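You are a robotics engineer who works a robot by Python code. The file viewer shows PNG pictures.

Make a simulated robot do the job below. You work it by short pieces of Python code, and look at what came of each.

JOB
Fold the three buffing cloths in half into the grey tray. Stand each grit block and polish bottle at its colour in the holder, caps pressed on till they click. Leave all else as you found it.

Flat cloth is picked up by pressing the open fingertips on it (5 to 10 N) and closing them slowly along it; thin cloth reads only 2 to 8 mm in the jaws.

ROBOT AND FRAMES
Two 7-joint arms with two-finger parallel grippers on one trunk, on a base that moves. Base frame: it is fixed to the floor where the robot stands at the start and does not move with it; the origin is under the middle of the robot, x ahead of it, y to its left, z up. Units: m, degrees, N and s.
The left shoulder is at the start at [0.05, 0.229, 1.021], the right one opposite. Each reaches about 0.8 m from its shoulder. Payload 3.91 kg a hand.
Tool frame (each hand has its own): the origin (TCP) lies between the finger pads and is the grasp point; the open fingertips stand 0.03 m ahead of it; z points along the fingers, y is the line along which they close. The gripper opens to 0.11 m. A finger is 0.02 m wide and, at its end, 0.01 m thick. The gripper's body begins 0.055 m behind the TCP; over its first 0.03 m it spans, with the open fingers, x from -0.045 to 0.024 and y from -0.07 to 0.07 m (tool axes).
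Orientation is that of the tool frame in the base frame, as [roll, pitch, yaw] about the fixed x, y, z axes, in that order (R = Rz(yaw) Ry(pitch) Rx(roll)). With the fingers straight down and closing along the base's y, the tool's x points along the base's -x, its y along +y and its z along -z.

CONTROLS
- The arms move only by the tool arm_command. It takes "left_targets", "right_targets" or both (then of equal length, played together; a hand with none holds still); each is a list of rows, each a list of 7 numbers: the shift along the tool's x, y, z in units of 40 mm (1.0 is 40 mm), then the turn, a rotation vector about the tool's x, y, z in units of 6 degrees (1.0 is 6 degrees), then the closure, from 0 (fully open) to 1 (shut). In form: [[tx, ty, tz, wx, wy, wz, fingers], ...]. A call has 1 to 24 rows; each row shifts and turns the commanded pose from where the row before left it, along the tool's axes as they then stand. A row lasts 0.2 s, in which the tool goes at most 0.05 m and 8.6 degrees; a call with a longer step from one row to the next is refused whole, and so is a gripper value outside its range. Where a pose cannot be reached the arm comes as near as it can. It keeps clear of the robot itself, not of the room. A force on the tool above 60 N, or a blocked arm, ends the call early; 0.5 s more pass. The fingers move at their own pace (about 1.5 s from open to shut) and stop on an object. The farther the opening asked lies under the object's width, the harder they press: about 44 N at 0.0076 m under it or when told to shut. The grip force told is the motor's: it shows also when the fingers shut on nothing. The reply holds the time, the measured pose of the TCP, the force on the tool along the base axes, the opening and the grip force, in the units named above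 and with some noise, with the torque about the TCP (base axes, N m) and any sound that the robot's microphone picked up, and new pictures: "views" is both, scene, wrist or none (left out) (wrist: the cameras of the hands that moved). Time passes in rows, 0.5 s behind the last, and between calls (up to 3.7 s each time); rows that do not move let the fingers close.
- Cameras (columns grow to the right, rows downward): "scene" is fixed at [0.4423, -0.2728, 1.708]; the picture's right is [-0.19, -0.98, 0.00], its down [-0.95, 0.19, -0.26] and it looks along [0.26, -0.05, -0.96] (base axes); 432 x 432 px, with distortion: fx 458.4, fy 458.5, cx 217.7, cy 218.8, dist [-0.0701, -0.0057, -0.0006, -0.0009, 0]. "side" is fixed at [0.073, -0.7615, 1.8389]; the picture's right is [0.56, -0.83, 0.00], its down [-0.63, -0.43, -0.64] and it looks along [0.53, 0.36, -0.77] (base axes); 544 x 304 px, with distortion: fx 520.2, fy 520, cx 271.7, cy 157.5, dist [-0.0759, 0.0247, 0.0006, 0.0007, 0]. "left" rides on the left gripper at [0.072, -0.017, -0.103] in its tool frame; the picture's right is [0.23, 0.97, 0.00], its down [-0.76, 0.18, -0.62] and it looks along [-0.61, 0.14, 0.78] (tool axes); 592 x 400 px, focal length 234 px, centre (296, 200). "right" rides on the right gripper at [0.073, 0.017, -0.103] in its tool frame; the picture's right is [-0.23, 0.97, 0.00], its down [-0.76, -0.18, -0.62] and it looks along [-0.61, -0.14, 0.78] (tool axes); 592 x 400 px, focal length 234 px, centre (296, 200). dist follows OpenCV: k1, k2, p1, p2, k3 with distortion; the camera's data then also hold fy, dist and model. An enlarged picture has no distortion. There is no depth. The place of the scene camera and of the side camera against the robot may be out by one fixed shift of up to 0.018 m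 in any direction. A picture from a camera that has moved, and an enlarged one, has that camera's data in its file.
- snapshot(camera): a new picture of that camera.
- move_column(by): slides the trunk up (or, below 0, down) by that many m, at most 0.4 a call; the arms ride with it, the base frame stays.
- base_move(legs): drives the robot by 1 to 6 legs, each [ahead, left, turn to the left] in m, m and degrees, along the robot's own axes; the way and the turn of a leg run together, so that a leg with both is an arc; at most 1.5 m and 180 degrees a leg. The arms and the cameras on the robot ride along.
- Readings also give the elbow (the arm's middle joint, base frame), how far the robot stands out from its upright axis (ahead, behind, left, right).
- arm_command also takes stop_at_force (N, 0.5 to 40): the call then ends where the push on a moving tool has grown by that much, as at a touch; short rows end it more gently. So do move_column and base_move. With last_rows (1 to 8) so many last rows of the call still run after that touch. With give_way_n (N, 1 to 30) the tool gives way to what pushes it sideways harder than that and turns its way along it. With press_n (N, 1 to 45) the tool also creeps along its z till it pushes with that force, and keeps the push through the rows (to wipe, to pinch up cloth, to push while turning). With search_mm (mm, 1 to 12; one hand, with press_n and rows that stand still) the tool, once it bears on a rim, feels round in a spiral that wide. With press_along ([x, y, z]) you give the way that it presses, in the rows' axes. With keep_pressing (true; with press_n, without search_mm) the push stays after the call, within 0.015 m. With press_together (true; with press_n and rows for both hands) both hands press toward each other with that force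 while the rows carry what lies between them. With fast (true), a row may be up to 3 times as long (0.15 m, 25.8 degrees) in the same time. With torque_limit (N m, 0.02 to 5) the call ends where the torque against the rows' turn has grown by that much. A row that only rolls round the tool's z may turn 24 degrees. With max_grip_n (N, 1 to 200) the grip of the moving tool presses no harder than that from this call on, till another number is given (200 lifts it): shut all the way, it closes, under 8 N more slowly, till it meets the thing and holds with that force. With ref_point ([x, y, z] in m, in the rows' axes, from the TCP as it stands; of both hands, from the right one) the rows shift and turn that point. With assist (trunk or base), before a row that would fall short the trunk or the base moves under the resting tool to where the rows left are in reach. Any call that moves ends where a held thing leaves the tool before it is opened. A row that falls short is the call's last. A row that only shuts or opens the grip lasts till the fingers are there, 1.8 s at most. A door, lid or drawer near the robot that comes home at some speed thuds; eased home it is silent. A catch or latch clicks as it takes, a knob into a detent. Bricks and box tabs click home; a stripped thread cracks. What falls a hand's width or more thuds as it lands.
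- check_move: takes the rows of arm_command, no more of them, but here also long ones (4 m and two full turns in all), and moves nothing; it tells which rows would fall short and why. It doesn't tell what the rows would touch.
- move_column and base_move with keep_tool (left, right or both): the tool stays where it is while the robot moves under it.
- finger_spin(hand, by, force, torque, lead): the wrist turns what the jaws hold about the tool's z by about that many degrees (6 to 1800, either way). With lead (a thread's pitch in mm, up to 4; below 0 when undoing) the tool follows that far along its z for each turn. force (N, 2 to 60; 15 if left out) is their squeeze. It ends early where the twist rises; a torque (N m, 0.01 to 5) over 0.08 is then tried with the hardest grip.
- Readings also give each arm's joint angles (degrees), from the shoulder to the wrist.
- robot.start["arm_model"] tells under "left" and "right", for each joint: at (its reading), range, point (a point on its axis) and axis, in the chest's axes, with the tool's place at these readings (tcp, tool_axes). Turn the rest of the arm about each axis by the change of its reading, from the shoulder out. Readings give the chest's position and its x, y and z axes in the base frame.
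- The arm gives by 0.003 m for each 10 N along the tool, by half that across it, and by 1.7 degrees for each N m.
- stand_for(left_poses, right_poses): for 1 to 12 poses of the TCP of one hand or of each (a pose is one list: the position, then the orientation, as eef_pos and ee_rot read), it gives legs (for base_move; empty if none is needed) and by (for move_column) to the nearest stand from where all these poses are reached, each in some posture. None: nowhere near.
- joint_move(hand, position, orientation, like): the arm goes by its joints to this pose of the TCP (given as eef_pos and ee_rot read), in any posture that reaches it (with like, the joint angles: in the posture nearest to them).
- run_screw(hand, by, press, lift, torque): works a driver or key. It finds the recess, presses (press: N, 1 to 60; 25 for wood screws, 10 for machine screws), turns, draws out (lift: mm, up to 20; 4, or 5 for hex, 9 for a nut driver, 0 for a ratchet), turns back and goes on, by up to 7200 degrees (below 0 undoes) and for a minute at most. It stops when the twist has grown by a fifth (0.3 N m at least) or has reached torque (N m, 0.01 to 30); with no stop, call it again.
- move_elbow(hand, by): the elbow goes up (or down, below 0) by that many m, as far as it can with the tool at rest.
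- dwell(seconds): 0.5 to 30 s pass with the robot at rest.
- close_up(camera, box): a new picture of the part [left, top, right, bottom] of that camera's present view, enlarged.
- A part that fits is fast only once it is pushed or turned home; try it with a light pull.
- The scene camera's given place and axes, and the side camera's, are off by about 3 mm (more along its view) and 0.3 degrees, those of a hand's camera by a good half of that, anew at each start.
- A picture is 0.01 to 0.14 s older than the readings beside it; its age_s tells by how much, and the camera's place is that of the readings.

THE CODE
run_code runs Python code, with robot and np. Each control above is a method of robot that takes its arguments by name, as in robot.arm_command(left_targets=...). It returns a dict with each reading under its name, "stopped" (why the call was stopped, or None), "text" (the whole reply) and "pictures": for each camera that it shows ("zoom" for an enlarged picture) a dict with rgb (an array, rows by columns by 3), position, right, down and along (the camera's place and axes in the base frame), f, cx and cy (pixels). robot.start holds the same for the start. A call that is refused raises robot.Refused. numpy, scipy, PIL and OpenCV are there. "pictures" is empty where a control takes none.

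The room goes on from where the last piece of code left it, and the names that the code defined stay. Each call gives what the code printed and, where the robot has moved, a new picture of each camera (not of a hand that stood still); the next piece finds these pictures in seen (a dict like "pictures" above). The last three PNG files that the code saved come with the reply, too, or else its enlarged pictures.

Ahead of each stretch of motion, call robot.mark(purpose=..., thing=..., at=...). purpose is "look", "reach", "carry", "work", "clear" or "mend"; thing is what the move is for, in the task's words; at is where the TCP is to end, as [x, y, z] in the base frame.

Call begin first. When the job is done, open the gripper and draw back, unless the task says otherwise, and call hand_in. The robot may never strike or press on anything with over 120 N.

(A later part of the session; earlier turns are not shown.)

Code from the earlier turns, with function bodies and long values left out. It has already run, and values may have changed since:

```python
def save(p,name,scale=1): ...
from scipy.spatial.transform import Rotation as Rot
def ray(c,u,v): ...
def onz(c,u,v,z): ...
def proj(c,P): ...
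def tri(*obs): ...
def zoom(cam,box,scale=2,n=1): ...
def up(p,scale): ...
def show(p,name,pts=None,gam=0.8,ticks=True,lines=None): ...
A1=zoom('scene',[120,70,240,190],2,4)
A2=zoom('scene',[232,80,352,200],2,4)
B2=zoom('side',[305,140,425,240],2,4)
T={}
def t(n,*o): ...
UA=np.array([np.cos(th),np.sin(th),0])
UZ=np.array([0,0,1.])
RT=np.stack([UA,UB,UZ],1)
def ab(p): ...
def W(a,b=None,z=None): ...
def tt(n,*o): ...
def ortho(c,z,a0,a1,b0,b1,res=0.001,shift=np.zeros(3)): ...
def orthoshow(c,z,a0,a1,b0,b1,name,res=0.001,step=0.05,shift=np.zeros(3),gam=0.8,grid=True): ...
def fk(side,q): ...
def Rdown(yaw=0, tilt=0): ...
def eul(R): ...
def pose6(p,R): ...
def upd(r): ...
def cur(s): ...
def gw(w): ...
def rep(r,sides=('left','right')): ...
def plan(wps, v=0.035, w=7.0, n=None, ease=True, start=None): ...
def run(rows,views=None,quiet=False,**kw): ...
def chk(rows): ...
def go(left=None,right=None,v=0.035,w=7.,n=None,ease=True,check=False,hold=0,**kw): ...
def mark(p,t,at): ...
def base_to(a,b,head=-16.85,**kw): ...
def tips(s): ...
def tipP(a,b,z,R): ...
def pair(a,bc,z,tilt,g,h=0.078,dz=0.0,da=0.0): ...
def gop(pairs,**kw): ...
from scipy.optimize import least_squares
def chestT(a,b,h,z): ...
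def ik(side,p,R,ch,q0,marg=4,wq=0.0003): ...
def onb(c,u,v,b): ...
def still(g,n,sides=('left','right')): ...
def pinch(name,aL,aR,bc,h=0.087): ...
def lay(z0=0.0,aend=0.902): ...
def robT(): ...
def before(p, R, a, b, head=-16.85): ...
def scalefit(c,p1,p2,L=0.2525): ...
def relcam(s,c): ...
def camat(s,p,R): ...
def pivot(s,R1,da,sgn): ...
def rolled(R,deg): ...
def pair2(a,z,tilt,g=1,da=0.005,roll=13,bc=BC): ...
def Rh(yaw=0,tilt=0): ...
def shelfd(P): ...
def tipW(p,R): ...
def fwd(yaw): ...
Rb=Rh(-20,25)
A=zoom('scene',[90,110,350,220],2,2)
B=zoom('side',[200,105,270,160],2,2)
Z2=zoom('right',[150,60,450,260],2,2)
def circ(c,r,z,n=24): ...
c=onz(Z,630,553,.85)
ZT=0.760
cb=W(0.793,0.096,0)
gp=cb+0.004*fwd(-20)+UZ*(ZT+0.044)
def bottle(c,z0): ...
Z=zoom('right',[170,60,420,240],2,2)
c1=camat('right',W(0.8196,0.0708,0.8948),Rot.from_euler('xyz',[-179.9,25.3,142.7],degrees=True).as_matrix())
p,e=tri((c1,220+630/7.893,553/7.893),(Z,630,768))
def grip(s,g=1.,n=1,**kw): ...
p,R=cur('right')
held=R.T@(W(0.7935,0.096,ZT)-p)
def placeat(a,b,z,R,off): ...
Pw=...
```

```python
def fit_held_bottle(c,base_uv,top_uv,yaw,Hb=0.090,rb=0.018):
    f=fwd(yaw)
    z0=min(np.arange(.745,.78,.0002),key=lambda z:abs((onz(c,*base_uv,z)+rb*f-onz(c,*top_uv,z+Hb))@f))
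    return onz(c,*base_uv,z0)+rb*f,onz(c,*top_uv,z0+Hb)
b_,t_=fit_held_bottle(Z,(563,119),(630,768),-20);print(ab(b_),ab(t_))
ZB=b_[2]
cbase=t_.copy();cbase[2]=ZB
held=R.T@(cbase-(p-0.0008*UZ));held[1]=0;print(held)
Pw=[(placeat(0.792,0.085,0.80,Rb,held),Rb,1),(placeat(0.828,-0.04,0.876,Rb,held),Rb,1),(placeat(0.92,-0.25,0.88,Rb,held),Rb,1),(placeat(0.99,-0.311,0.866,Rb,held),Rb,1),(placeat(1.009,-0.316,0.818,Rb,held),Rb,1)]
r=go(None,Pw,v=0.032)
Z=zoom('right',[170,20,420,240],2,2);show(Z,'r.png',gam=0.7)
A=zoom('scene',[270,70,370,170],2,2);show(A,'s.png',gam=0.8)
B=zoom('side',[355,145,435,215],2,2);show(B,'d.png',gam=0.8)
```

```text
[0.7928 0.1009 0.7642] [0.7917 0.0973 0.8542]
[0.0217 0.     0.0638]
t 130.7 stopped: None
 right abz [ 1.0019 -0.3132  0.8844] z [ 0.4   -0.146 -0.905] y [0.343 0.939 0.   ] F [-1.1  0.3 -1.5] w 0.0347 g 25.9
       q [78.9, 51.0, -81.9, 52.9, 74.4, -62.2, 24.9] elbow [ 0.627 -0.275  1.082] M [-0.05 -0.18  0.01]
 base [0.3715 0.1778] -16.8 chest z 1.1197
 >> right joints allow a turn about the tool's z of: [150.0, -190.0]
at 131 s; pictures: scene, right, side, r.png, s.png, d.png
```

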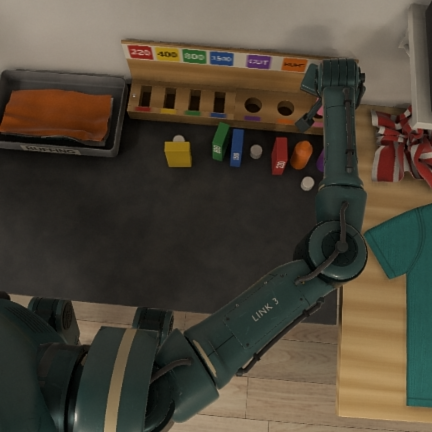

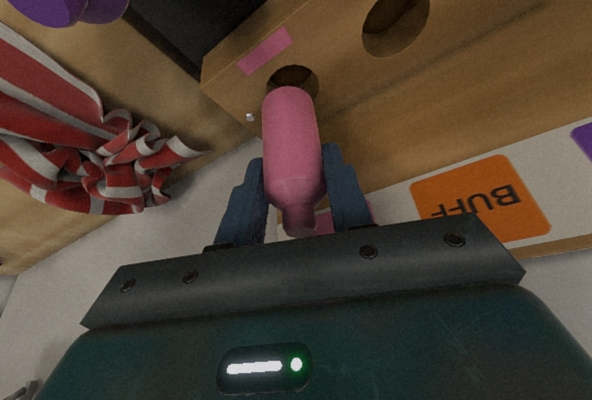

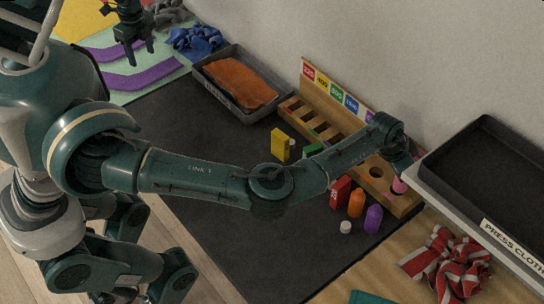

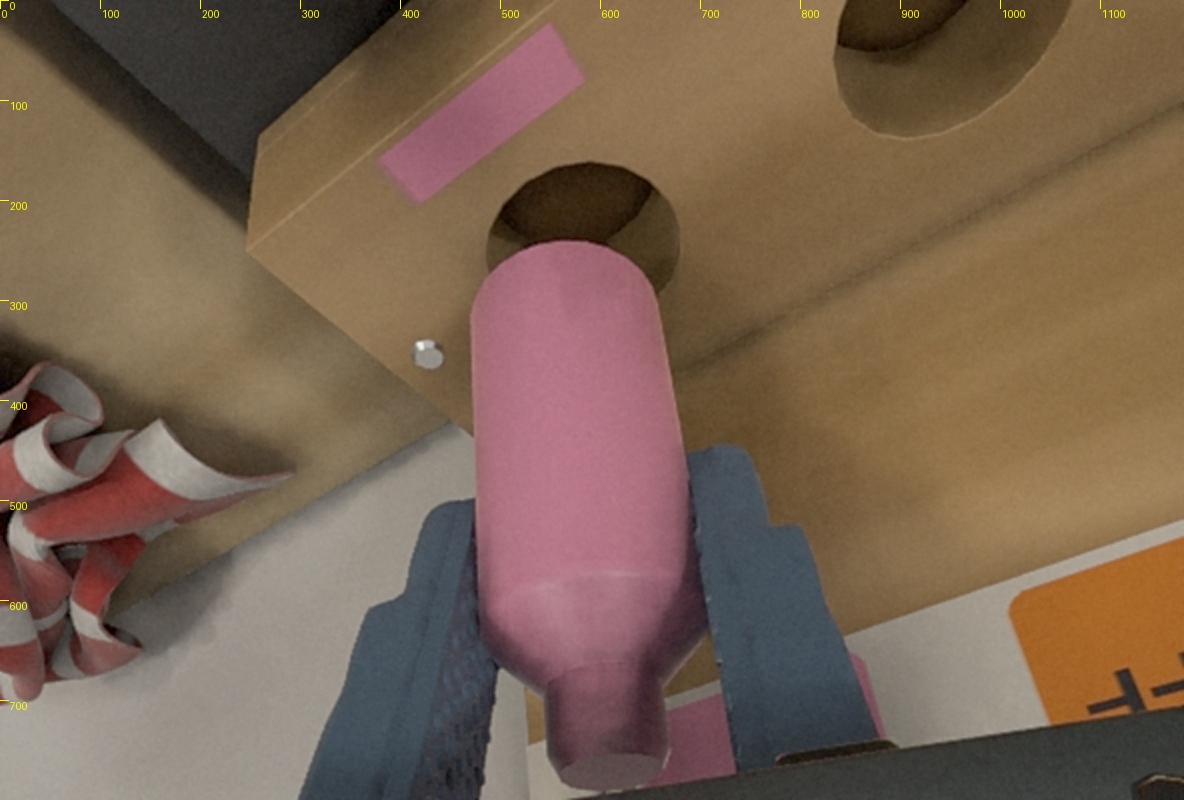

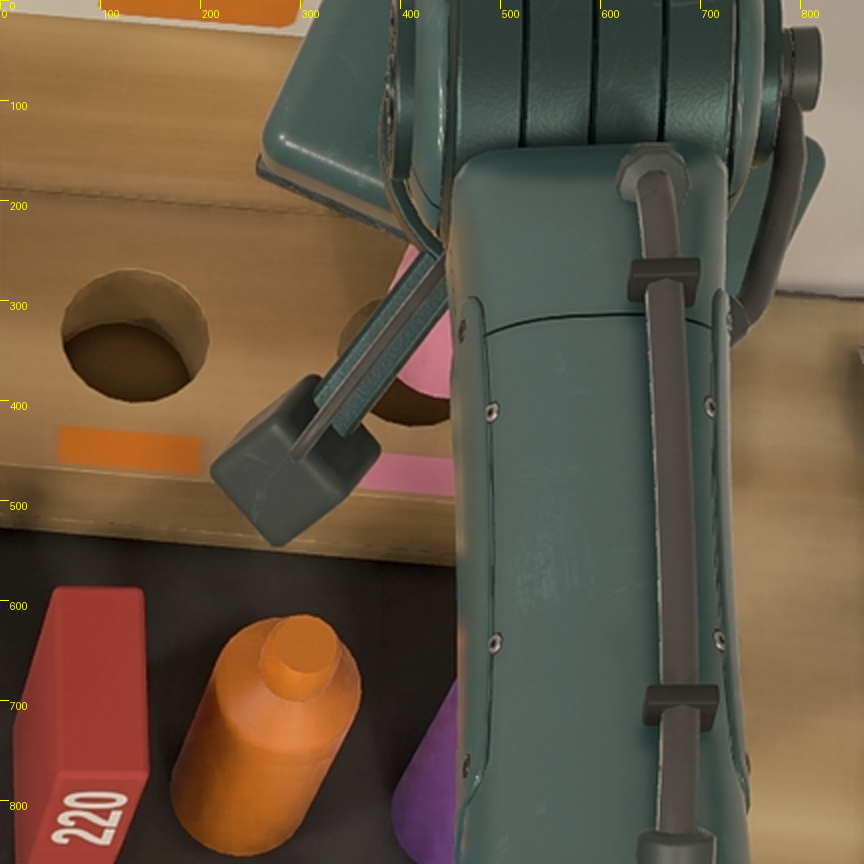

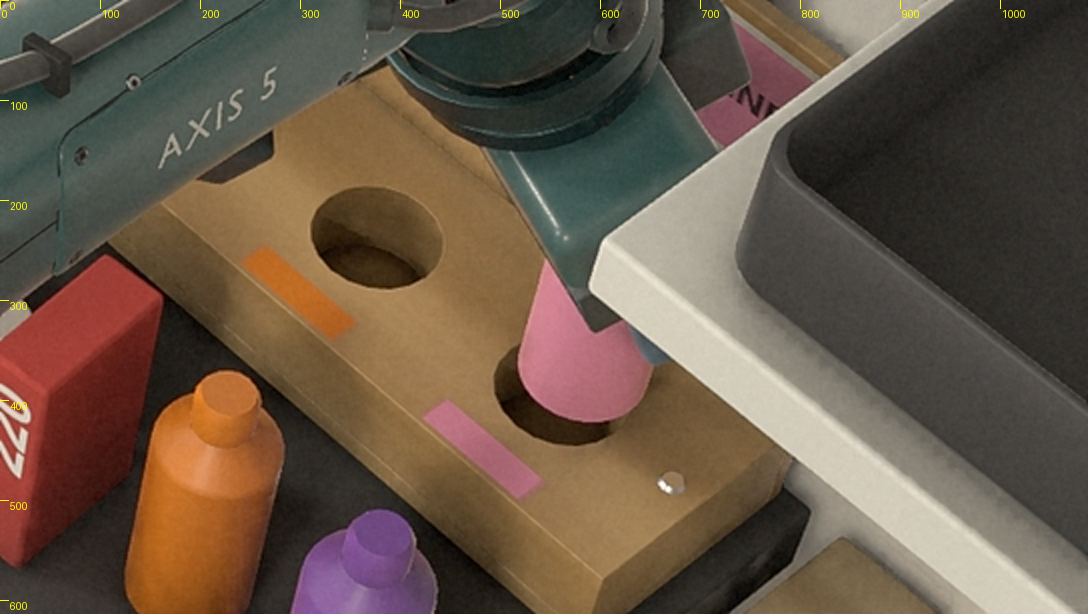

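```python
print('hole r',[np.linalg.norm(onz(A2,*a,.7983)-onz(A2,*b,.7983))/2 for a,b in(((90,183),(214,190)),((322,203),(446,210)),((384,150),(384,263)))])
HOLE={'purple':np.array([1.018,-0.1615,.7983]),'orange':np.array([1.018,-0.2337,.7983]),'pink':np.array([1.018,-0.3059,.7985])}
RH=0.0193
def rcirc(c,pts,C,r):  # radial residuals of image points on a level circle, C in bench coordinates
    return [np.linalg.norm(ab(onz(c,u,v,C[2]))[:2]-C[:2])-r for u,v in pts]
def rpt(c,uv,P):
    o,d=ray(c,*uv);x=W(P)-o;return list(x-d*(x@d))
def fit_shift(c,circles=(),points=(),x0=(-.004,-.01,0)):
    def f(d):
        return np.array(sum([rcirc(c,p,C+d,r) for p,C,r in circles],[])+sum([rpt(c,uv,np.array(P)+d) for uv,P in points],[]))
    s=least_squares(f,x0);return s.x,np.abs(s.fun).max()
d,e=fit_shift(Z,[([(487,250),(500,205),(540,172),(590,162),(640,176),(672,207),(680,240),(668,285)],HOLE['pink'],RH),([(834,55),(845,100),(880,131),(920,138),(980,120),(1040,68),(1068,15),(846,10)],HOLE['orange'],RH)],[((428,355),(1.0185,-0.3469,0.7985)),((247,251),(0.9775,-0.357,0.7985)),((259,137),(0.9775,-0.357,0.7635))])
print('shift',d,e,'hole told',HOLE['pink']+d)
bz=[(471,315),(482,283),(520,252),(567,240),(612,250),(646,277)];bs=[(518,365),(530,395),(560,415),(595,422),(628,410),(648,383)];ba=[(398,378),(420,394),(447,399)]
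s=least_squares(lambda P:np.array(rcirc(Z,bz,P+d,.018)+rcirc(B,bs,P,.018)+rcirc(A,ba,P,.018)),[1.015,-.307,.818]);print('base, fixed coords',s.x,s.fun.round(4))
print('move by',HOLE['pink']-s.x)
p,R=cur('right');print('model base told',ab(p+R@held),'-> move by',HOLE['pink']+d-ab(p+R@held))
s2=least_squares(lambda P:np.array(rcirc(B,[(494,385),(503,412),(535,437),(575,445),(605,435)],np.r_[P,.7985],RH)),[1.018,-.306]);print('hole in side',s2.x)
```

```text
hole r [np.float64(0.019320243225034537), np.float64(0.01926265599063872), np.float64(0.019520462700353017)]
shift [-0.0075 -0.005   0.0008] 0.0011131872095122633 hole told [ 1.0105 -0.3109  0.7993]
base, fixed coords [ 1.0161 -0.3111  0.8158] [-0.0003 -0.0002 -0.0003 -0.     -0.0002 -0.0001 -0.0001  0.0003  0.      0.0002 -0.0004  0.0003 -0.0001  0.0005  0.0002]
move by [ 0.0019  0.0052 -0.0173]
model base told [ 1.009  -0.3158  0.8174] -> move by [ 0.0015  0.0049 -0.0181]
hole in side [ 1.0183 -0.3053]
at 131 s; pictures: none, as the robot has not moved
```

```python
p,R=cur('right');p1=p+W(0.0017,0.005,-0.011)
mark('carry','pink polish bottle',p1-0.04*UZ)
r=go(None,[(p1,Rb,1)],n=2,quiet=True)
r=go(None,[(p1-0.045*UZ,Rb,1)],v=0.005,ease=False,stop_at_force=6)
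p,R=cur('right');print('base at',ab(p+R@held))
```

```text
t 133.8 stopped: stopped in row 9 (right hand): the force on the tool changed by as much as was asked; the commanded pose now lies on the row's line, as far along as the tool got
 right abz [ 1.0041 -0.3086  0.8421] z [ 0.401 -0.144 -0.905] y [0.342 0.94  0.002] F [-0.7  0.8  0.4] w 0.0347 g 26.1
       q [74.3, 48.6, -81.2, 49.8, 73.7, -57.7, 24.7] elbow [ 0.631 -0.267  1.063] M [-0.11 -0.11 -0.02]
 base [0.3715 0.1778] -16.8 chest z 1.1195
 >> right joints allow a turn about the tool's z of: [150.0, -190.0]
 >> stopped in row 9 (right hand): the force on the tool changed by as much as was asked; the commanded pose now lies on the row's line, as far along as the tool got
base at [ 1.0112 -0.3111  0.7751]
at 134 s; pictures: scene, right, side
```

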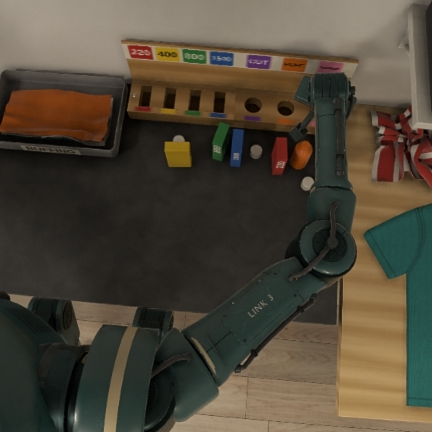

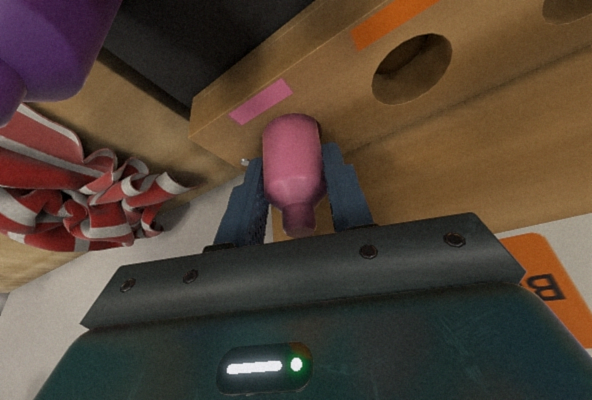

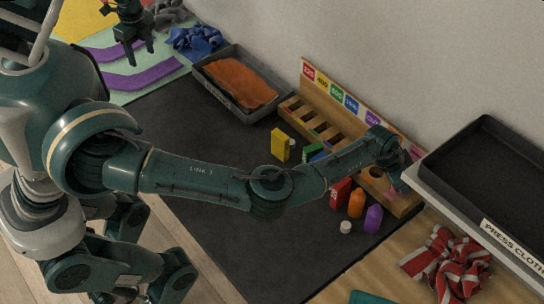

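```python
def ona(c,u,v,a):
    o,dd=ray(c,u,v);k=(a-ab(o)[0])/ab(dd)[0];return ab(o+k*dd)
print('purple floor far edge',ona(A2,148,177,1.018+RH))
print('slot floor far edge',ona(A1,718,206,1.0447),ona(A1,545,191,1.0447))
for n,(fl,fr,nl,nr) in {'red':((156,114),(233,120),(134,261),(212,267)),'yellow':((331,127),(409,134),(311,277),(391,284)),'green':((507,142),(585,149),(489,292),(568,299)),'blue':((683,157),(761,164),(668,309),(748,315))}.items():
    q=np.array([ab(onz(A1,*x,.7968)) for x in(fl,fr,nl,nr)]);print(n,'centre',q.mean(0),'len',q[:2,0].mean()-q[2:,0].mean(),'wid',(q[0,1]-q[1,1]+q[2,1]-q[3,1])/2)
```

```text
purple floor far edge [ 1.0373 -0.1608  0.77  ]
slot floor far edge [ 1.0447 -0.0843  0.769 ] [ 1.0447 -0.0283  0.7689]
red centre [1.0179 0.0809 0.7968] len 0.05160246010515168 wid 0.02439112195264579
yellow centre [1.0181 0.0253 0.7968] len 0.052497436087243665 wid 0.024836470216688323
green centre [ 1.0183 -0.0302  0.7968] len 0.052383447573759456 wid 0.02461387406094888
blue centre [ 1.0183 -0.0858  0.7968] len 0.0527201647838722 wid 0.024681040461462196
at 134 s; pictures: none, as the robot has not moved
```

```python
mark('clear','pink polish bottle',p-0.07*Rb[:,2])
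r=grip('right',gw(0.047),quiet=True)
cb=W(0.8985,-0.335,0);ZT=0.764
gp=cb+0.003*fwd(-20)+UZ*(ZT+0.051)
mark('reach','purple polish bottle',tipW(gp,Rb))
p,R=cur('right')
r=go(None,[(p-0.035*Rb[:,2]+0.003*UZ,Rb,None),(p-0.062*Rb[:,2]+0.012*UZ-0.02*UA,Rb,None),(tipW(gp-0.06*Rb[:,2]+0.004*UZ,Rb),Rb,None)],v=0.026)
Z=zoom('right',[170,20,420,240],2,2);show(Z,'r.png',gam=0.7,lines=bottle(cb,ZT)+bottle(W(0.9,-0.277,0),ZT))
B=zoom('side',[355,145,435,215],2,2);show(B,'d.png',gam=0.8)
```

```text
t 136.6 stopped: None
 right abz [ 0.8661 -0.3222  0.9014] z [ 0.397 -0.141 -0.907] y [0.339 0.941 0.002] F [-0.6  0.2 -0.4] w 0.0469 g 0.1
       q [73.0, 79.0, -78.4, 92.9, 71.7, -64.6, 37.6] elbow [ 0.496 -0.347  1.101] M [-0.02 -0.09  0.  ]
 base [0.3715 0.1778] -16.8 chest z 1.1196
 >> right joints allow a turn about the tool's z of: [130.0, -210.0]
at 137 s; pictures: scene, right, side, r.png, d.png
```

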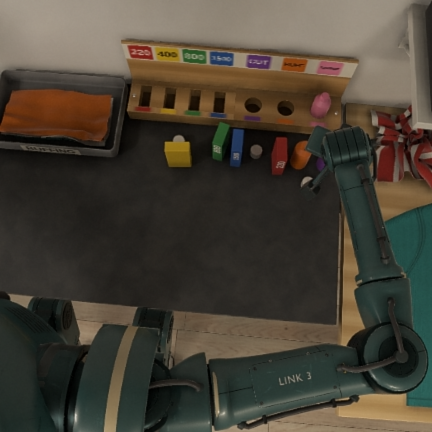

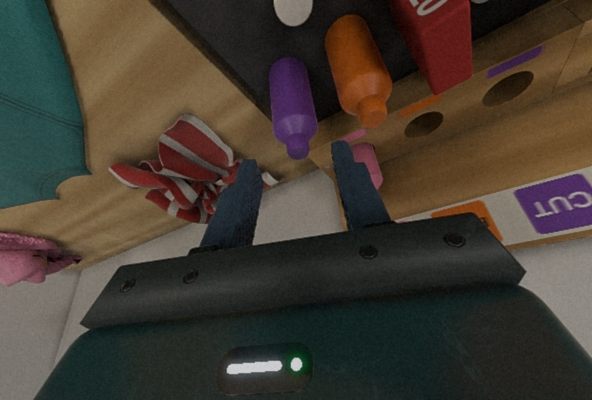

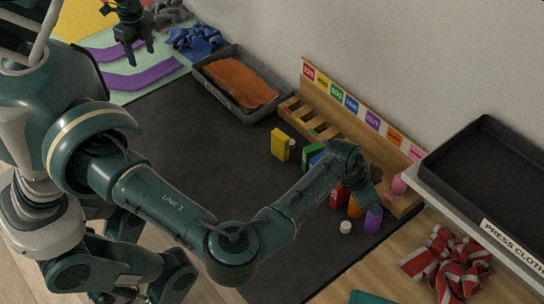

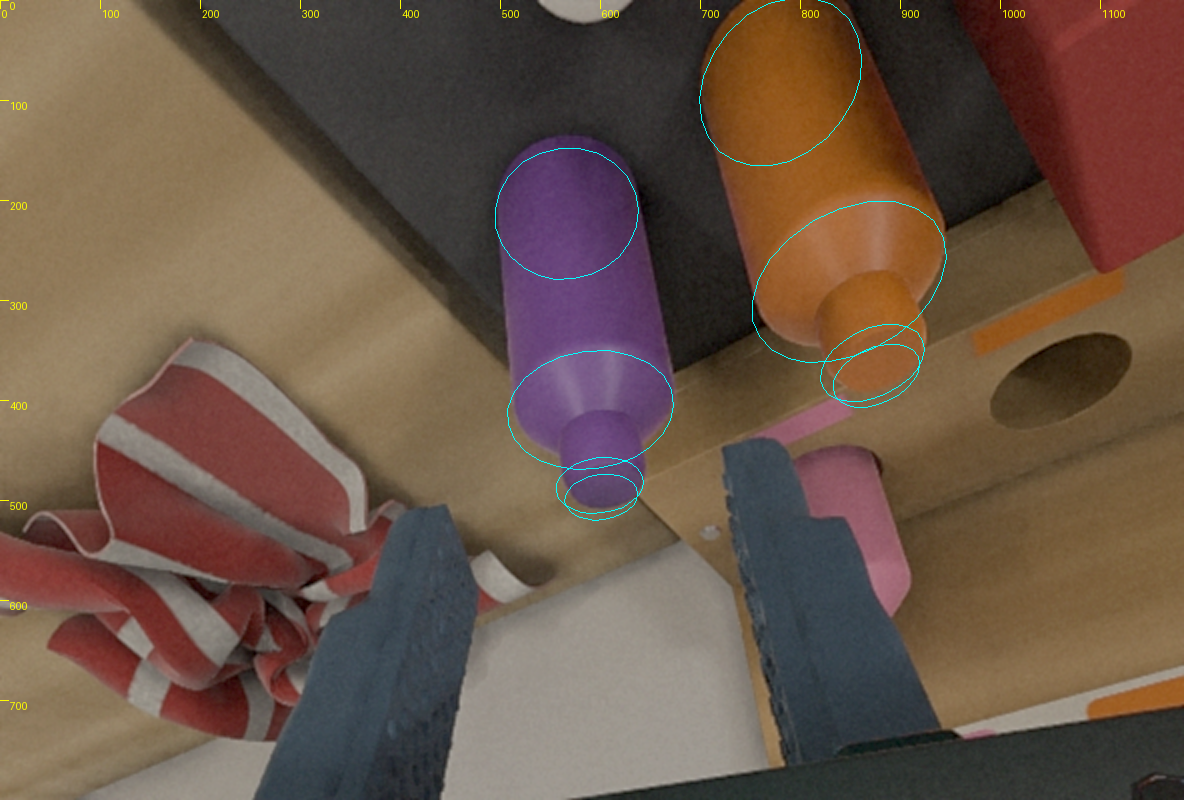

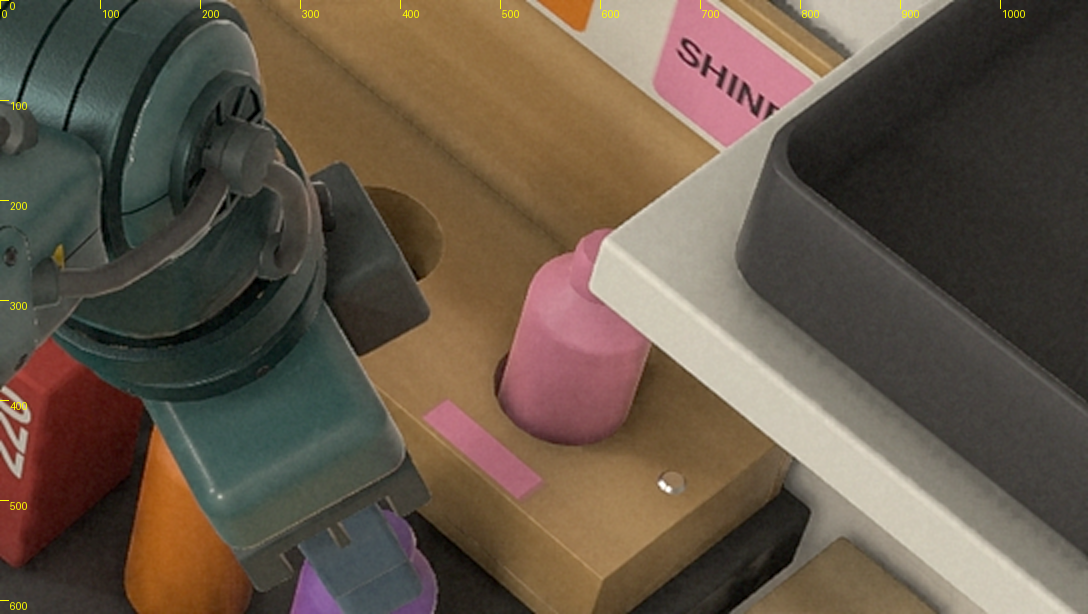

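```python
b_,t_=fit_held_bottle(Z,(570,135),(604,485),-20);print(ab(b_),ab(t_))
cb=(b_+t_)/2;cb[2]=0;ZT=b_[2];print(ZT)
ZT=float(np.clip(ZT,0.759,0.765))
gp=cb+0.003*fwd(-20)+UZ*(ZT+0.051)-0.0007*Rb[:,1]
r=go(None,[(tipW(gp-0.035*Rb[:,2],Rb),Rb,None),(tipW(gp,Rb),Rb,None)],v=0.016)
Z=zoom('right',[170,60,420,240],2,2);show(Z,'r.png',gam=0.7,lines=bottle(cb,ZT))
```

```text
[ 0.8991 -0.3292  0.762 ] [ 0.8975 -0.3335  0.852 ]
0.7619999999999981
t 138.1 stopped: None
 right abz [ 0.8885 -0.3299  0.84  ] z [ 0.396 -0.142 -0.907] y [0.338 0.941 0.   ] F [-0.4  0.1 -0.3] w 0.0469 g 0.0
       q [71.7, 73.1, -85.9, 83.4, 71.2, -55.3, 36.9] elbow [ 0.523 -0.338  1.086] M [-0.02 -0.07  0.01]
 base [0.3715 0.1778] -16.8 chest z 1.1187
 >> right joints allow a turn about the tool's z of: [130.0, -210.0]
at 138 s; pictures: scene, right, side, r.png
```

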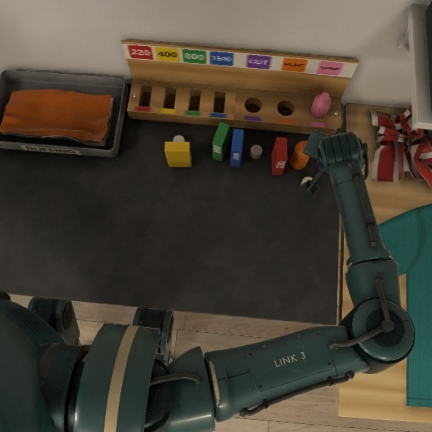

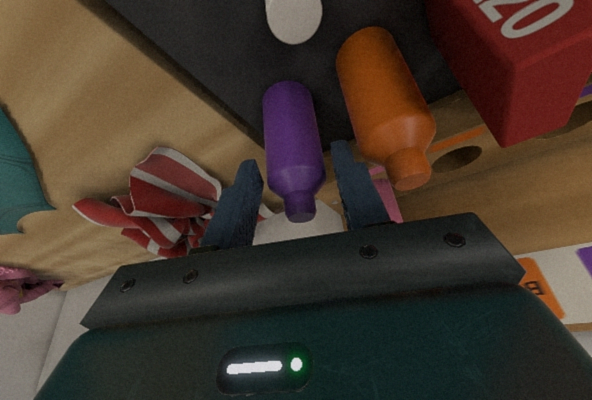

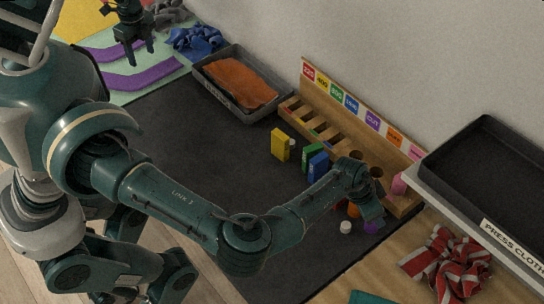

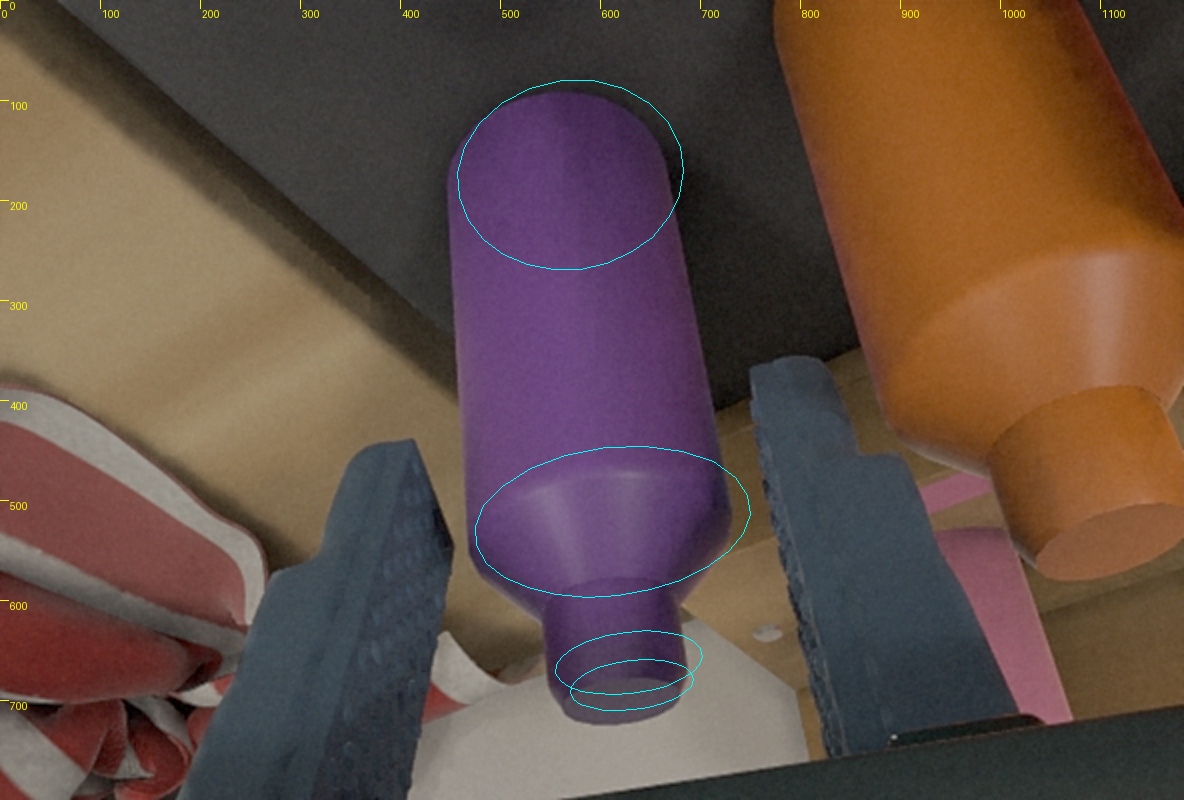

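```python
b_,t_=fit_held_bottle(Z,(556,92),(621,701),-20);print(ab(b_),ab(t_))
p,R=cur('right');cbase=t_.copy();cbase[2]=b_[2];held=R.T@(cbase-p);held[1]=0;print(held)
r=grip('right',1,max_grip_n=25)
mark('carry','purple polish bottle',placeat(1.0105,-0.167,0.773,Rb,held))
cb_=ab(cbase)
Pw=[(placeat(cb_[0],cb_[1],0.82,Rb,held),Rb,1),(placeat(0.92,-0.325,0.872,Rb,held),Rb,1),(placeat(0.975,-0.23,0.868,Rb,held),Rb,1),(placeat(1.0095,-0.168,0.815,Rb,held),Rb,1)]
r=go(None,Pw,v=0.028)
Z=zoom('right',[170,20,420,240],2,2);show(Z,'r.png',gam=0.7)
A=zoom('scene',[205,60,305,160],2,2);show(A,'s.png',gam=0.8)
B=zoom('side',[315,115,395,185],2,2);show(B,'d.png',gam=0.8)
```

```text
[ 0.8989 -0.3298  0.7636] [ 0.8979 -0.3329  0.8536]
[0.0233 0.     0.0734]
t 139.2 stopped: None
 right abz [ 0.8886 -0.3297  0.8401] z [ 0.396 -0.144 -0.907] y [0.345 0.938 0.002] F [-0.7  0.5 -0.8] w 0.0347 g 21.2
       q [71.6, 73.0, -85.8, 83.5, 70.9, -55.4, 37.5] elbow [ 0.524 -0.337  1.086] M [-0.09 -0.13 -0.01]
 base [0.3715 0.1778] -16.8 chest z 1.1187
 >> right joints allow a turn about the tool's z of: [130.0, -210.0]
t 142.3 stopped: None
 right abz [ 0.9998 -0.1641  0.8909] z [ 0.401 -0.144 -0.905] y [0.338 0.941 0.   ] F [-0.2  0.4 -1.2] w 0.0347 g 21.4
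       q [78.6, 45.4, -81.5, 72.4, 63.2, -71.0, 50.0] elbow [ 0.647 -0.253  1.077] M [-0.04 -0.07 -0.01]
 base [0.3715 0.1778] -16.8 chest z 1.1192
 >> right joints allow a turn about the tool's z of: [130.0, -220.0]
at 142 s; pictures: scene, right, side, r.png, s.png, d.png
```

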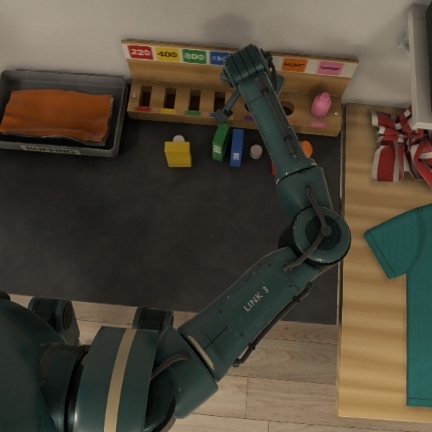

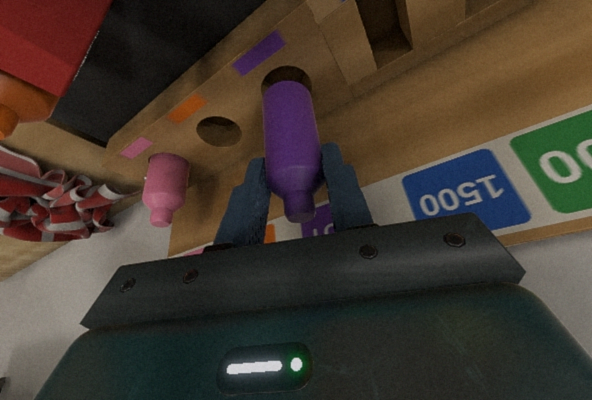

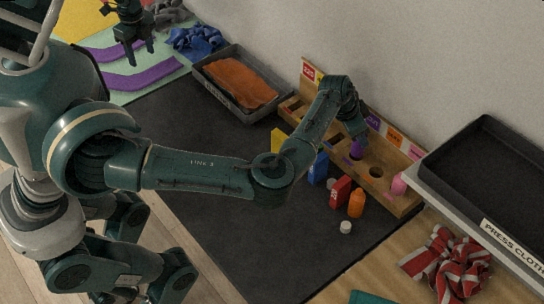

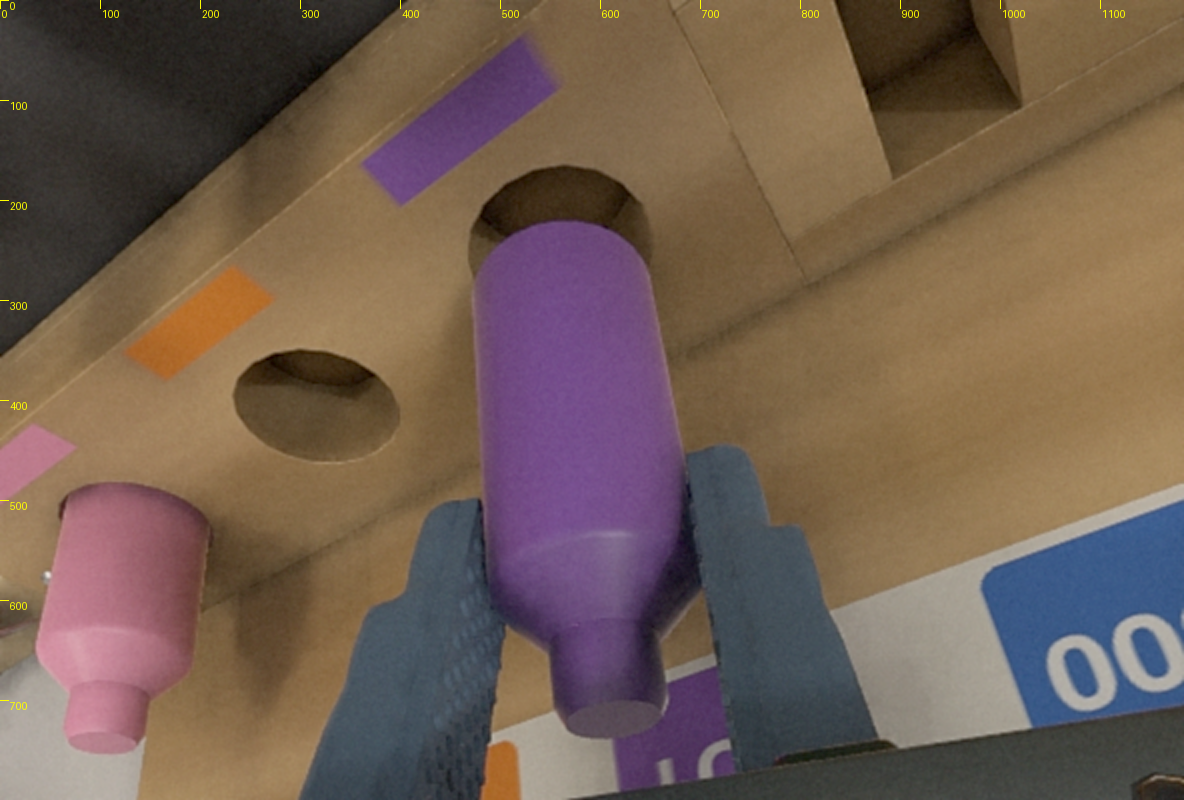

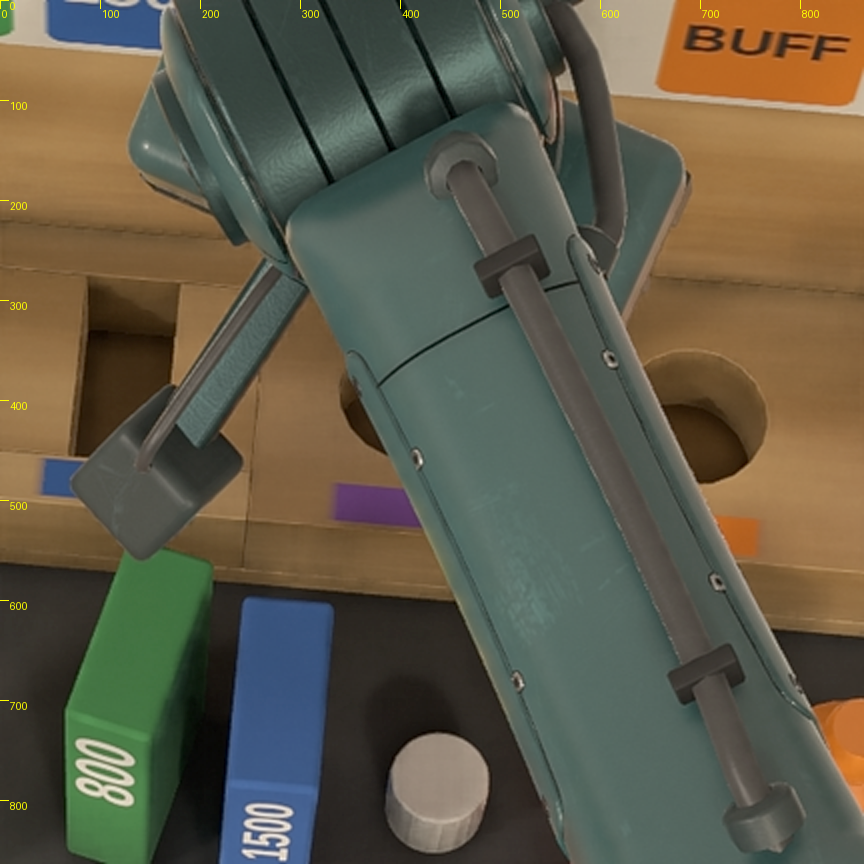

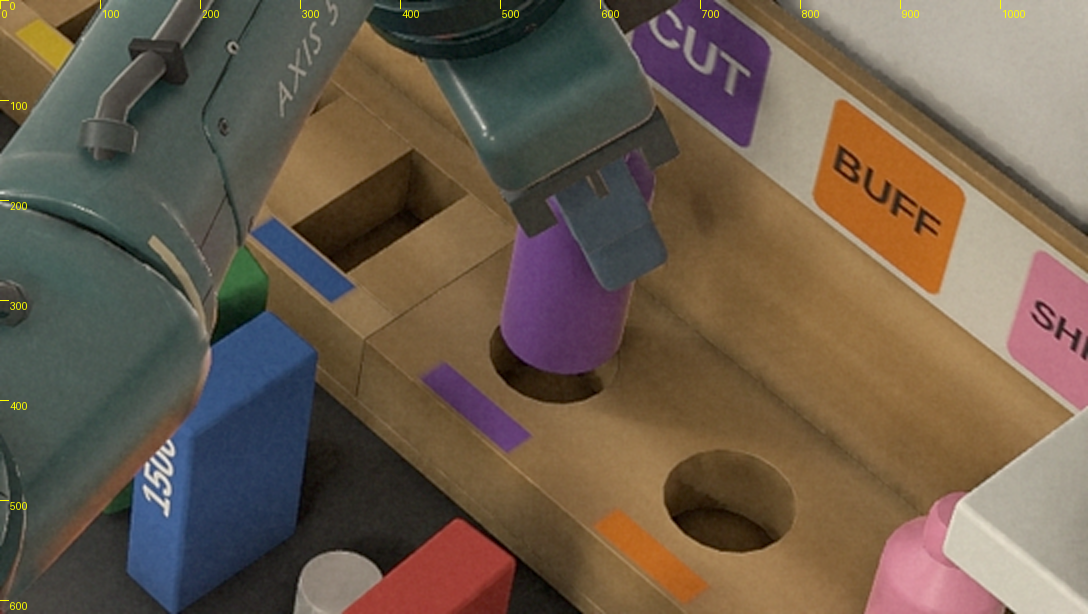

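```python
d,e=fit_shift(Z,[([(469,250),(478,213),(510,180),(562,165),(610,175),(642,203),(653,245)],HOLE['purple'],RH),([(233,395),(255,360),(305,349),(370,370),(400,415),(378,452),(325,463),(260,440)],HOLE['orange'],RH)],[((892,181),(1.0446,-0.098,0.7972)),((1022,106),(1.0446,-0.0735,0.7972))])
print('shift',d,e)
bz=[(474,295),(486,260),(520,232),(567,221),(610,231),(642,257)];bs=[(501,320),(512,345),(540,366),(572,373),(602,364),(620,343)]
s=least_squares(lambda P:np.array(rcirc(Z,bz,P+d,.018)+rcirc(B,bs,P,.018)),[1.015,-.162,.815]);print('base, fixed coords',s.x,s.fun.round(4))
s2=least_squares(lambda P:np.array(rcirc(B,[(490,345),(498,372),(525,394),(560,403),(595,397)],np.r_[P,.7983],RH)),[1.018,-.162]);print('hole in side',s2.x)
print('move by',HOLE['purple']-s.x)
p,R=cur('right');print('model -> move by',HOLE['purple']+d-ab(p+R@held))
```

```text
shift [-0.0081 -0.0064  0.0017] 0.0013686423833093875
base, fixed coords [ 1.0182 -0.162   0.8116] [ 0.0002  0.0005  0.0005  0.0004  0.0001  0.     -0.0001 -0.001  -0.0007  0.0002  0.     -0.    ]
hole in side [ 1.0185 -0.1615]
move by [-0.0002  0.0005 -0.0133]
model -> move by [ 0.0005 -0.0003 -0.0146]
at 142 s; pictures: none, as the robot has not moved
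```

```python
def lower(dz,dxy=(0,0),R_=None,f=8,v=0.005):
    p,R=cur('right');R_=R if R_ is None else R_;p1=p+W(dxy[0],dxy[1],-0.007)
    r=go(None,[(p1,R_,1)],n=2,quiet=True)
    r=go(None,[(p+W(dxy[0],dxy[1],-dz),R_,1)],v=v,ease=False,stop_at_force=f)
    print('went down',p[2]-cur('right')[0][2]);return r
r=lower(0.05,(0,0.0002),Rb)
p,R=cur('right');print('base at',ab(p+R@held))
```

```text
t 145.7 stopped: stopped in row 9 (right hand): the force on the tool changed by as much as was asked; the commanded pose now lies on the row's line, as far along as the tool got
 right abz [ 1.     -0.1628  0.8517] z [ 0.4   -0.146 -0.905] y [ 0.34   0.94  -0.002] F [-0.4  0.1  2.1] w 0.0347 g 21.6
       q [75.6, 44.2, -83.8, 70.2, 62.0, -66.2, 51.4] elbow [ 0.649 -0.249  1.063] M [-0.13 -0.17  0.  ]
 base [0.3715 0.1778] -16.8 chest z 1.1196
 >> right joints allow a turn about the tool's z of: [130.0, -230.0]
 >> stopped in row 9 (right hand): the force on the tool changed by as much as was asked; the commanded pose now lies on the row's line, as far along as the tool got
went down 0.03920000000000001
base at [ 1.0096 -0.1664  0.7754]
at 146 s; pictures: scene, right, side
```

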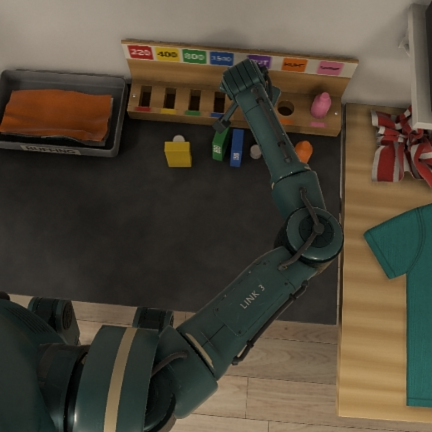

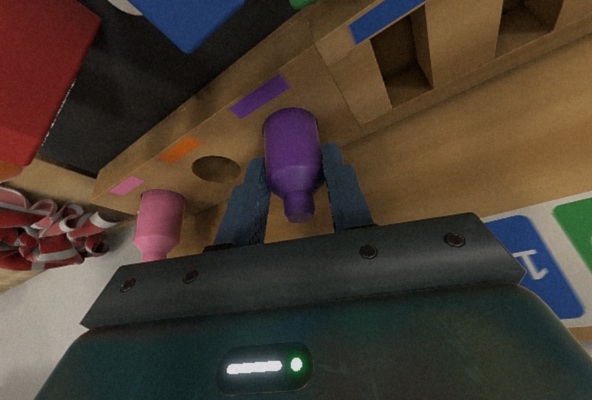

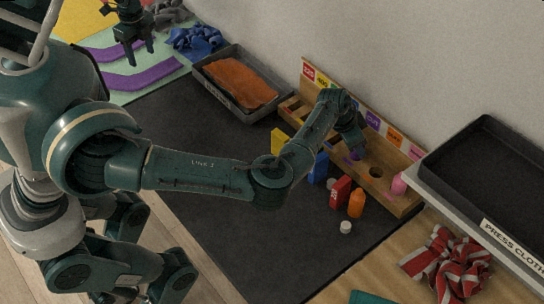

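```python
def blocklines(c,yaw,z0,L=0.0495,Wd=0.0213,Hh=0.085):
    f=fwd(yaw);s_=fwd(yaw+90);c=np.array([c[0],c[1],0.])
    q=[c+i*L/2*f+j*Wd/2*s_ for i,j in((-1,-1),(-1,1),(1,1),(1,-1),(-1,-1))]
    return [[x+z0*UZ for x in q],[x+(z0+Hh)*UZ for x in q]]+[[x+z0*UZ,x+(z0+Hh)*UZ] for x in q[:4]]
mark('clear','purple polish bottle',p-0.07*Rb[:,2])
r=grip('right',gw(0.046),quiet=True)
yaw=4.5;Rk=Rh(yaw,25);cb=W(0.8895,-0.231,0);ZT=0.764
gp=cb-0.003*fwd(yaw)+UZ*(ZT+0.085-0.022)
mark('reach','red grit block',tipW(gp,Rk))
p,R=cur('right')
r=go(None,[(p-0.035*Rb[:,2]+0.003*UZ,Rb,None),(p-0.058*Rb[:,2]+0.008*UZ-0.025*UA,Rh(-15,25),gw(0.042)),(tipW(gp-0.048*Rk[:,2],Rk),Rk,gw(0.030))],v=0.026)
Z=zoom('right',[170,20,420,240],2,2);show(Z,'r.png',gam=0.7,lines=blocklines(cb,yaw,ZT))
```

```text
t 148.4 stopped: None
 right abz [ 0.8535 -0.234   0.898 ] z [ 0.419  0.041 -0.907] y [-0.074  0.997  0.011] F [-1.2  0.7  0.2] w 0.0309 g 0.0
       q [72.1, 79.3, -78.7, 103.8, 76.3, -61.3, 23.2] elbow [ 0.494 -0.348  1.1  ] M [-0.09 -0.12 -0.05]
 base [0.3715 0.1778] -16.8 chest z 1.1197
 >> right joints allow a turn about the tool's z of: [150.0, -190.0]
at 148 s; pictures: scene, right, side, r.png
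```

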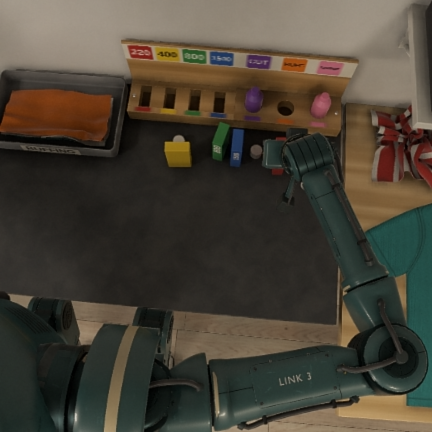

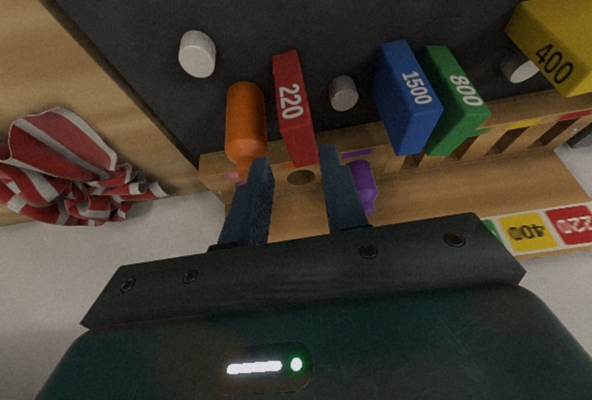

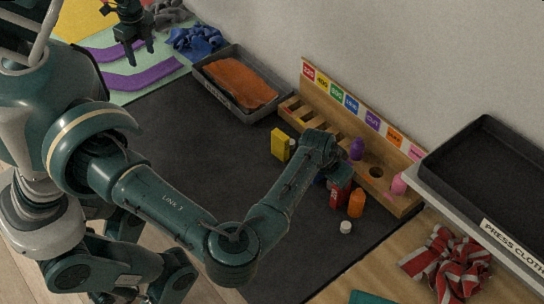

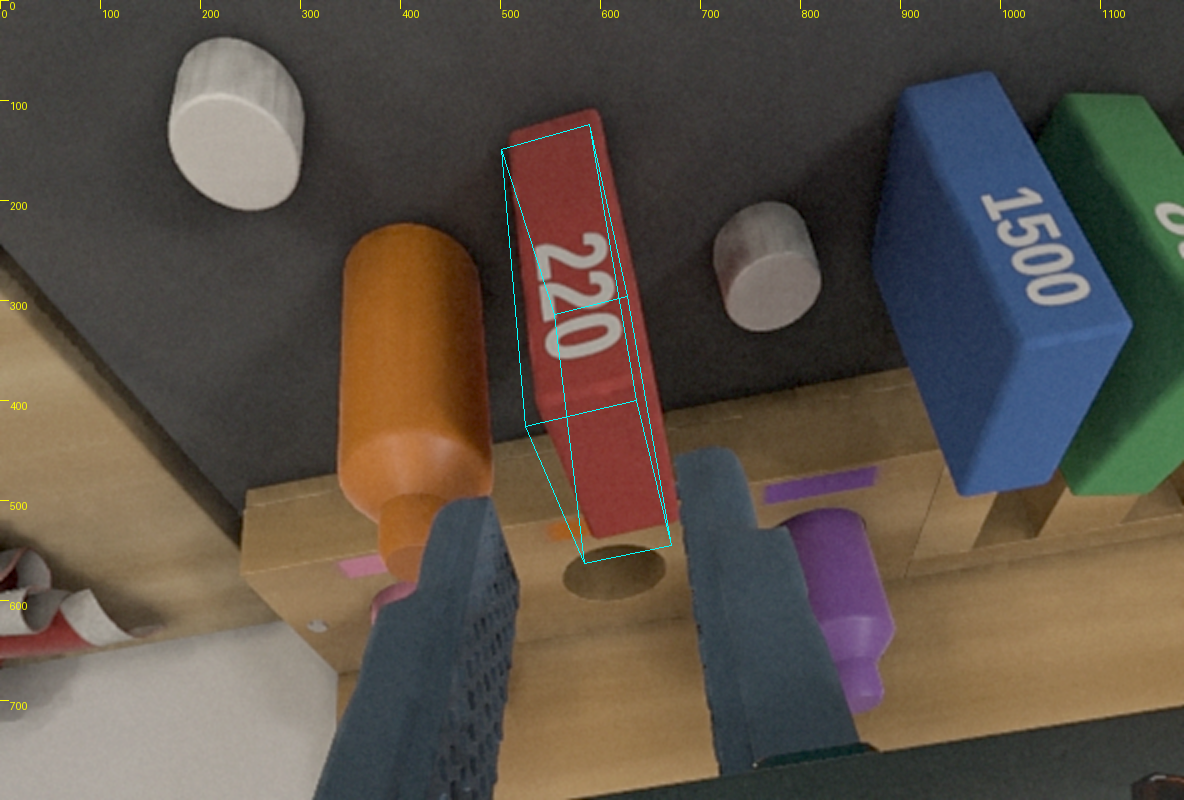

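```python
BL,BW,BH=0.0495,0.0213,0.085
def bcorner(x,key):
    a,b,z,yw=x;i=-1 if key[1]=='N' else 1;j=1 if key[2]=='L' else -1
    return ab(W(a,b,z+(BH if key[0]=='T' else 0))+i*BL/2*fwd(yw)+j*BW/2*fwd(yw+90))
def fit_block(obs,x0):
    s=least_squares(lambda x:np.array(sum([rpt(c,uv,bcorner(x,k)+dd) for c,dd,k,uv in obs],[])),x0,x_scale=[1,1,1,1000]);return s.x,np.abs(s.fun).max()
z3=np.zeros(3)
x,e=fit_block([(Z,z3,k,uv) for k,uv in {'BNR':(508,133),'BNL':(598,107),'TNR':(538,405),'TNL':(652,378),'TFR':(591,540),'TFL':(680,521)}.items()],[.89,-.23,.763,4.5]);print(x,e)
xb,e=fit_block([(Z,z3,k,uv) for k,uv in {'BNR':(903,88),'BNL':(993,70),'TNR':(1022,340),'TNL':(1134,322),'TFR':(958,497),'TFL':(1050,484)}.items()],[.9,-.14,.763,0]);print('blue',xb,e)
d,e=fit_shift(Z,[],[((318,626),(1.0185,-0.3469,0.7985)),((241,572),(0.9775,-0.357,0.7985)),((247,491),(0.9775,-0.357,0.7635)),((235,150),T['cap3 top']@RT),((769,290),T['cap2 top']@RT)]);print(d,e)
# the same block in the fixed cameras
xf,e=fit_block([(A2,z3,k,uv) for k,uv in {'TNL':(320,573),'TNR':(396,574),'TFL':(315,418),'TFR':(392,419),'BNR':(355,683),'BNL':(283,682)}.items()]+[(B2,z3,k,uv) for k,uv in {'TNL':(338,277),'TNR':(376,307),'TFL':(422,208),'TFR':(462,238),'BNR':(361,429),'BNL':(321,397)}.items()],[.897,-.225,.763,4.5]);print('fixed',xf,e)
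```

```text
[ 0.8896 -0.2283  0.7581  4.4301] 0.0007466271574490015
blue [ 0.8993 -0.1364  0.7566  0.0978] 0.00041810795462142447
[-0.0078 -0.0039 -0.0053] 0.0012376955918695365
fixed [ 0.8972 -0.2254  0.7636  4.4676] 0.001129370641680616
at 148 s; pictures: none, as the robot has not moved
```

```python
SLOT={'red':np.array([1.018,0.0809,.7965]),'yellow':np.array([1.0181,0.0253,.7967]),'green':np.array([1.0183,-0.0302,.7969]),'blue':np.array([1.0183,-0.0858,.7971])}
def pick_block(x,da=-0.003,depth=0.022,tilt=25,w=None):
    yaw=x[3];Rk=Rh(yaw,tilt);gp=W(x[0],x[1],x[2]+BH-depth)+da*fwd(yaw)
    r=go(None,[(tipW(gp-0.03*Rk[:,2],Rk),Rk,w),(tipW(gp,Rk),Rk,w)],v=0.016)
    Z=zoom('right',[170,20,420,240],2,2);show(Z,'r.png',gam=0.7,lines=blocklines(W(x[0],x[1],0),yaw,x[2]));return Z
Z=pick_block(x)
```

```text
t 149.9 stopped: None
 right abz [ 0.8743 -0.2303  0.8488] z [ 0.419  0.027 -0.908] y [-0.083  0.997 -0.008] F [-0.4  0.6  0.1] w 0.0309 g 0.0
       q [71.5, 73.7, -85.5, 97.6, 72.4, -54.7, 24.2] elbow [ 0.521 -0.339  1.088] M [-0.08 -0.05 -0.03]
 base [0.3715 0.1778] -16.8 chest z 1.12
 >> right joints allow a turn about the tool's z of: [150.0, -190.0]
at 150 s; pictures: scene, right, side, r.png
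```

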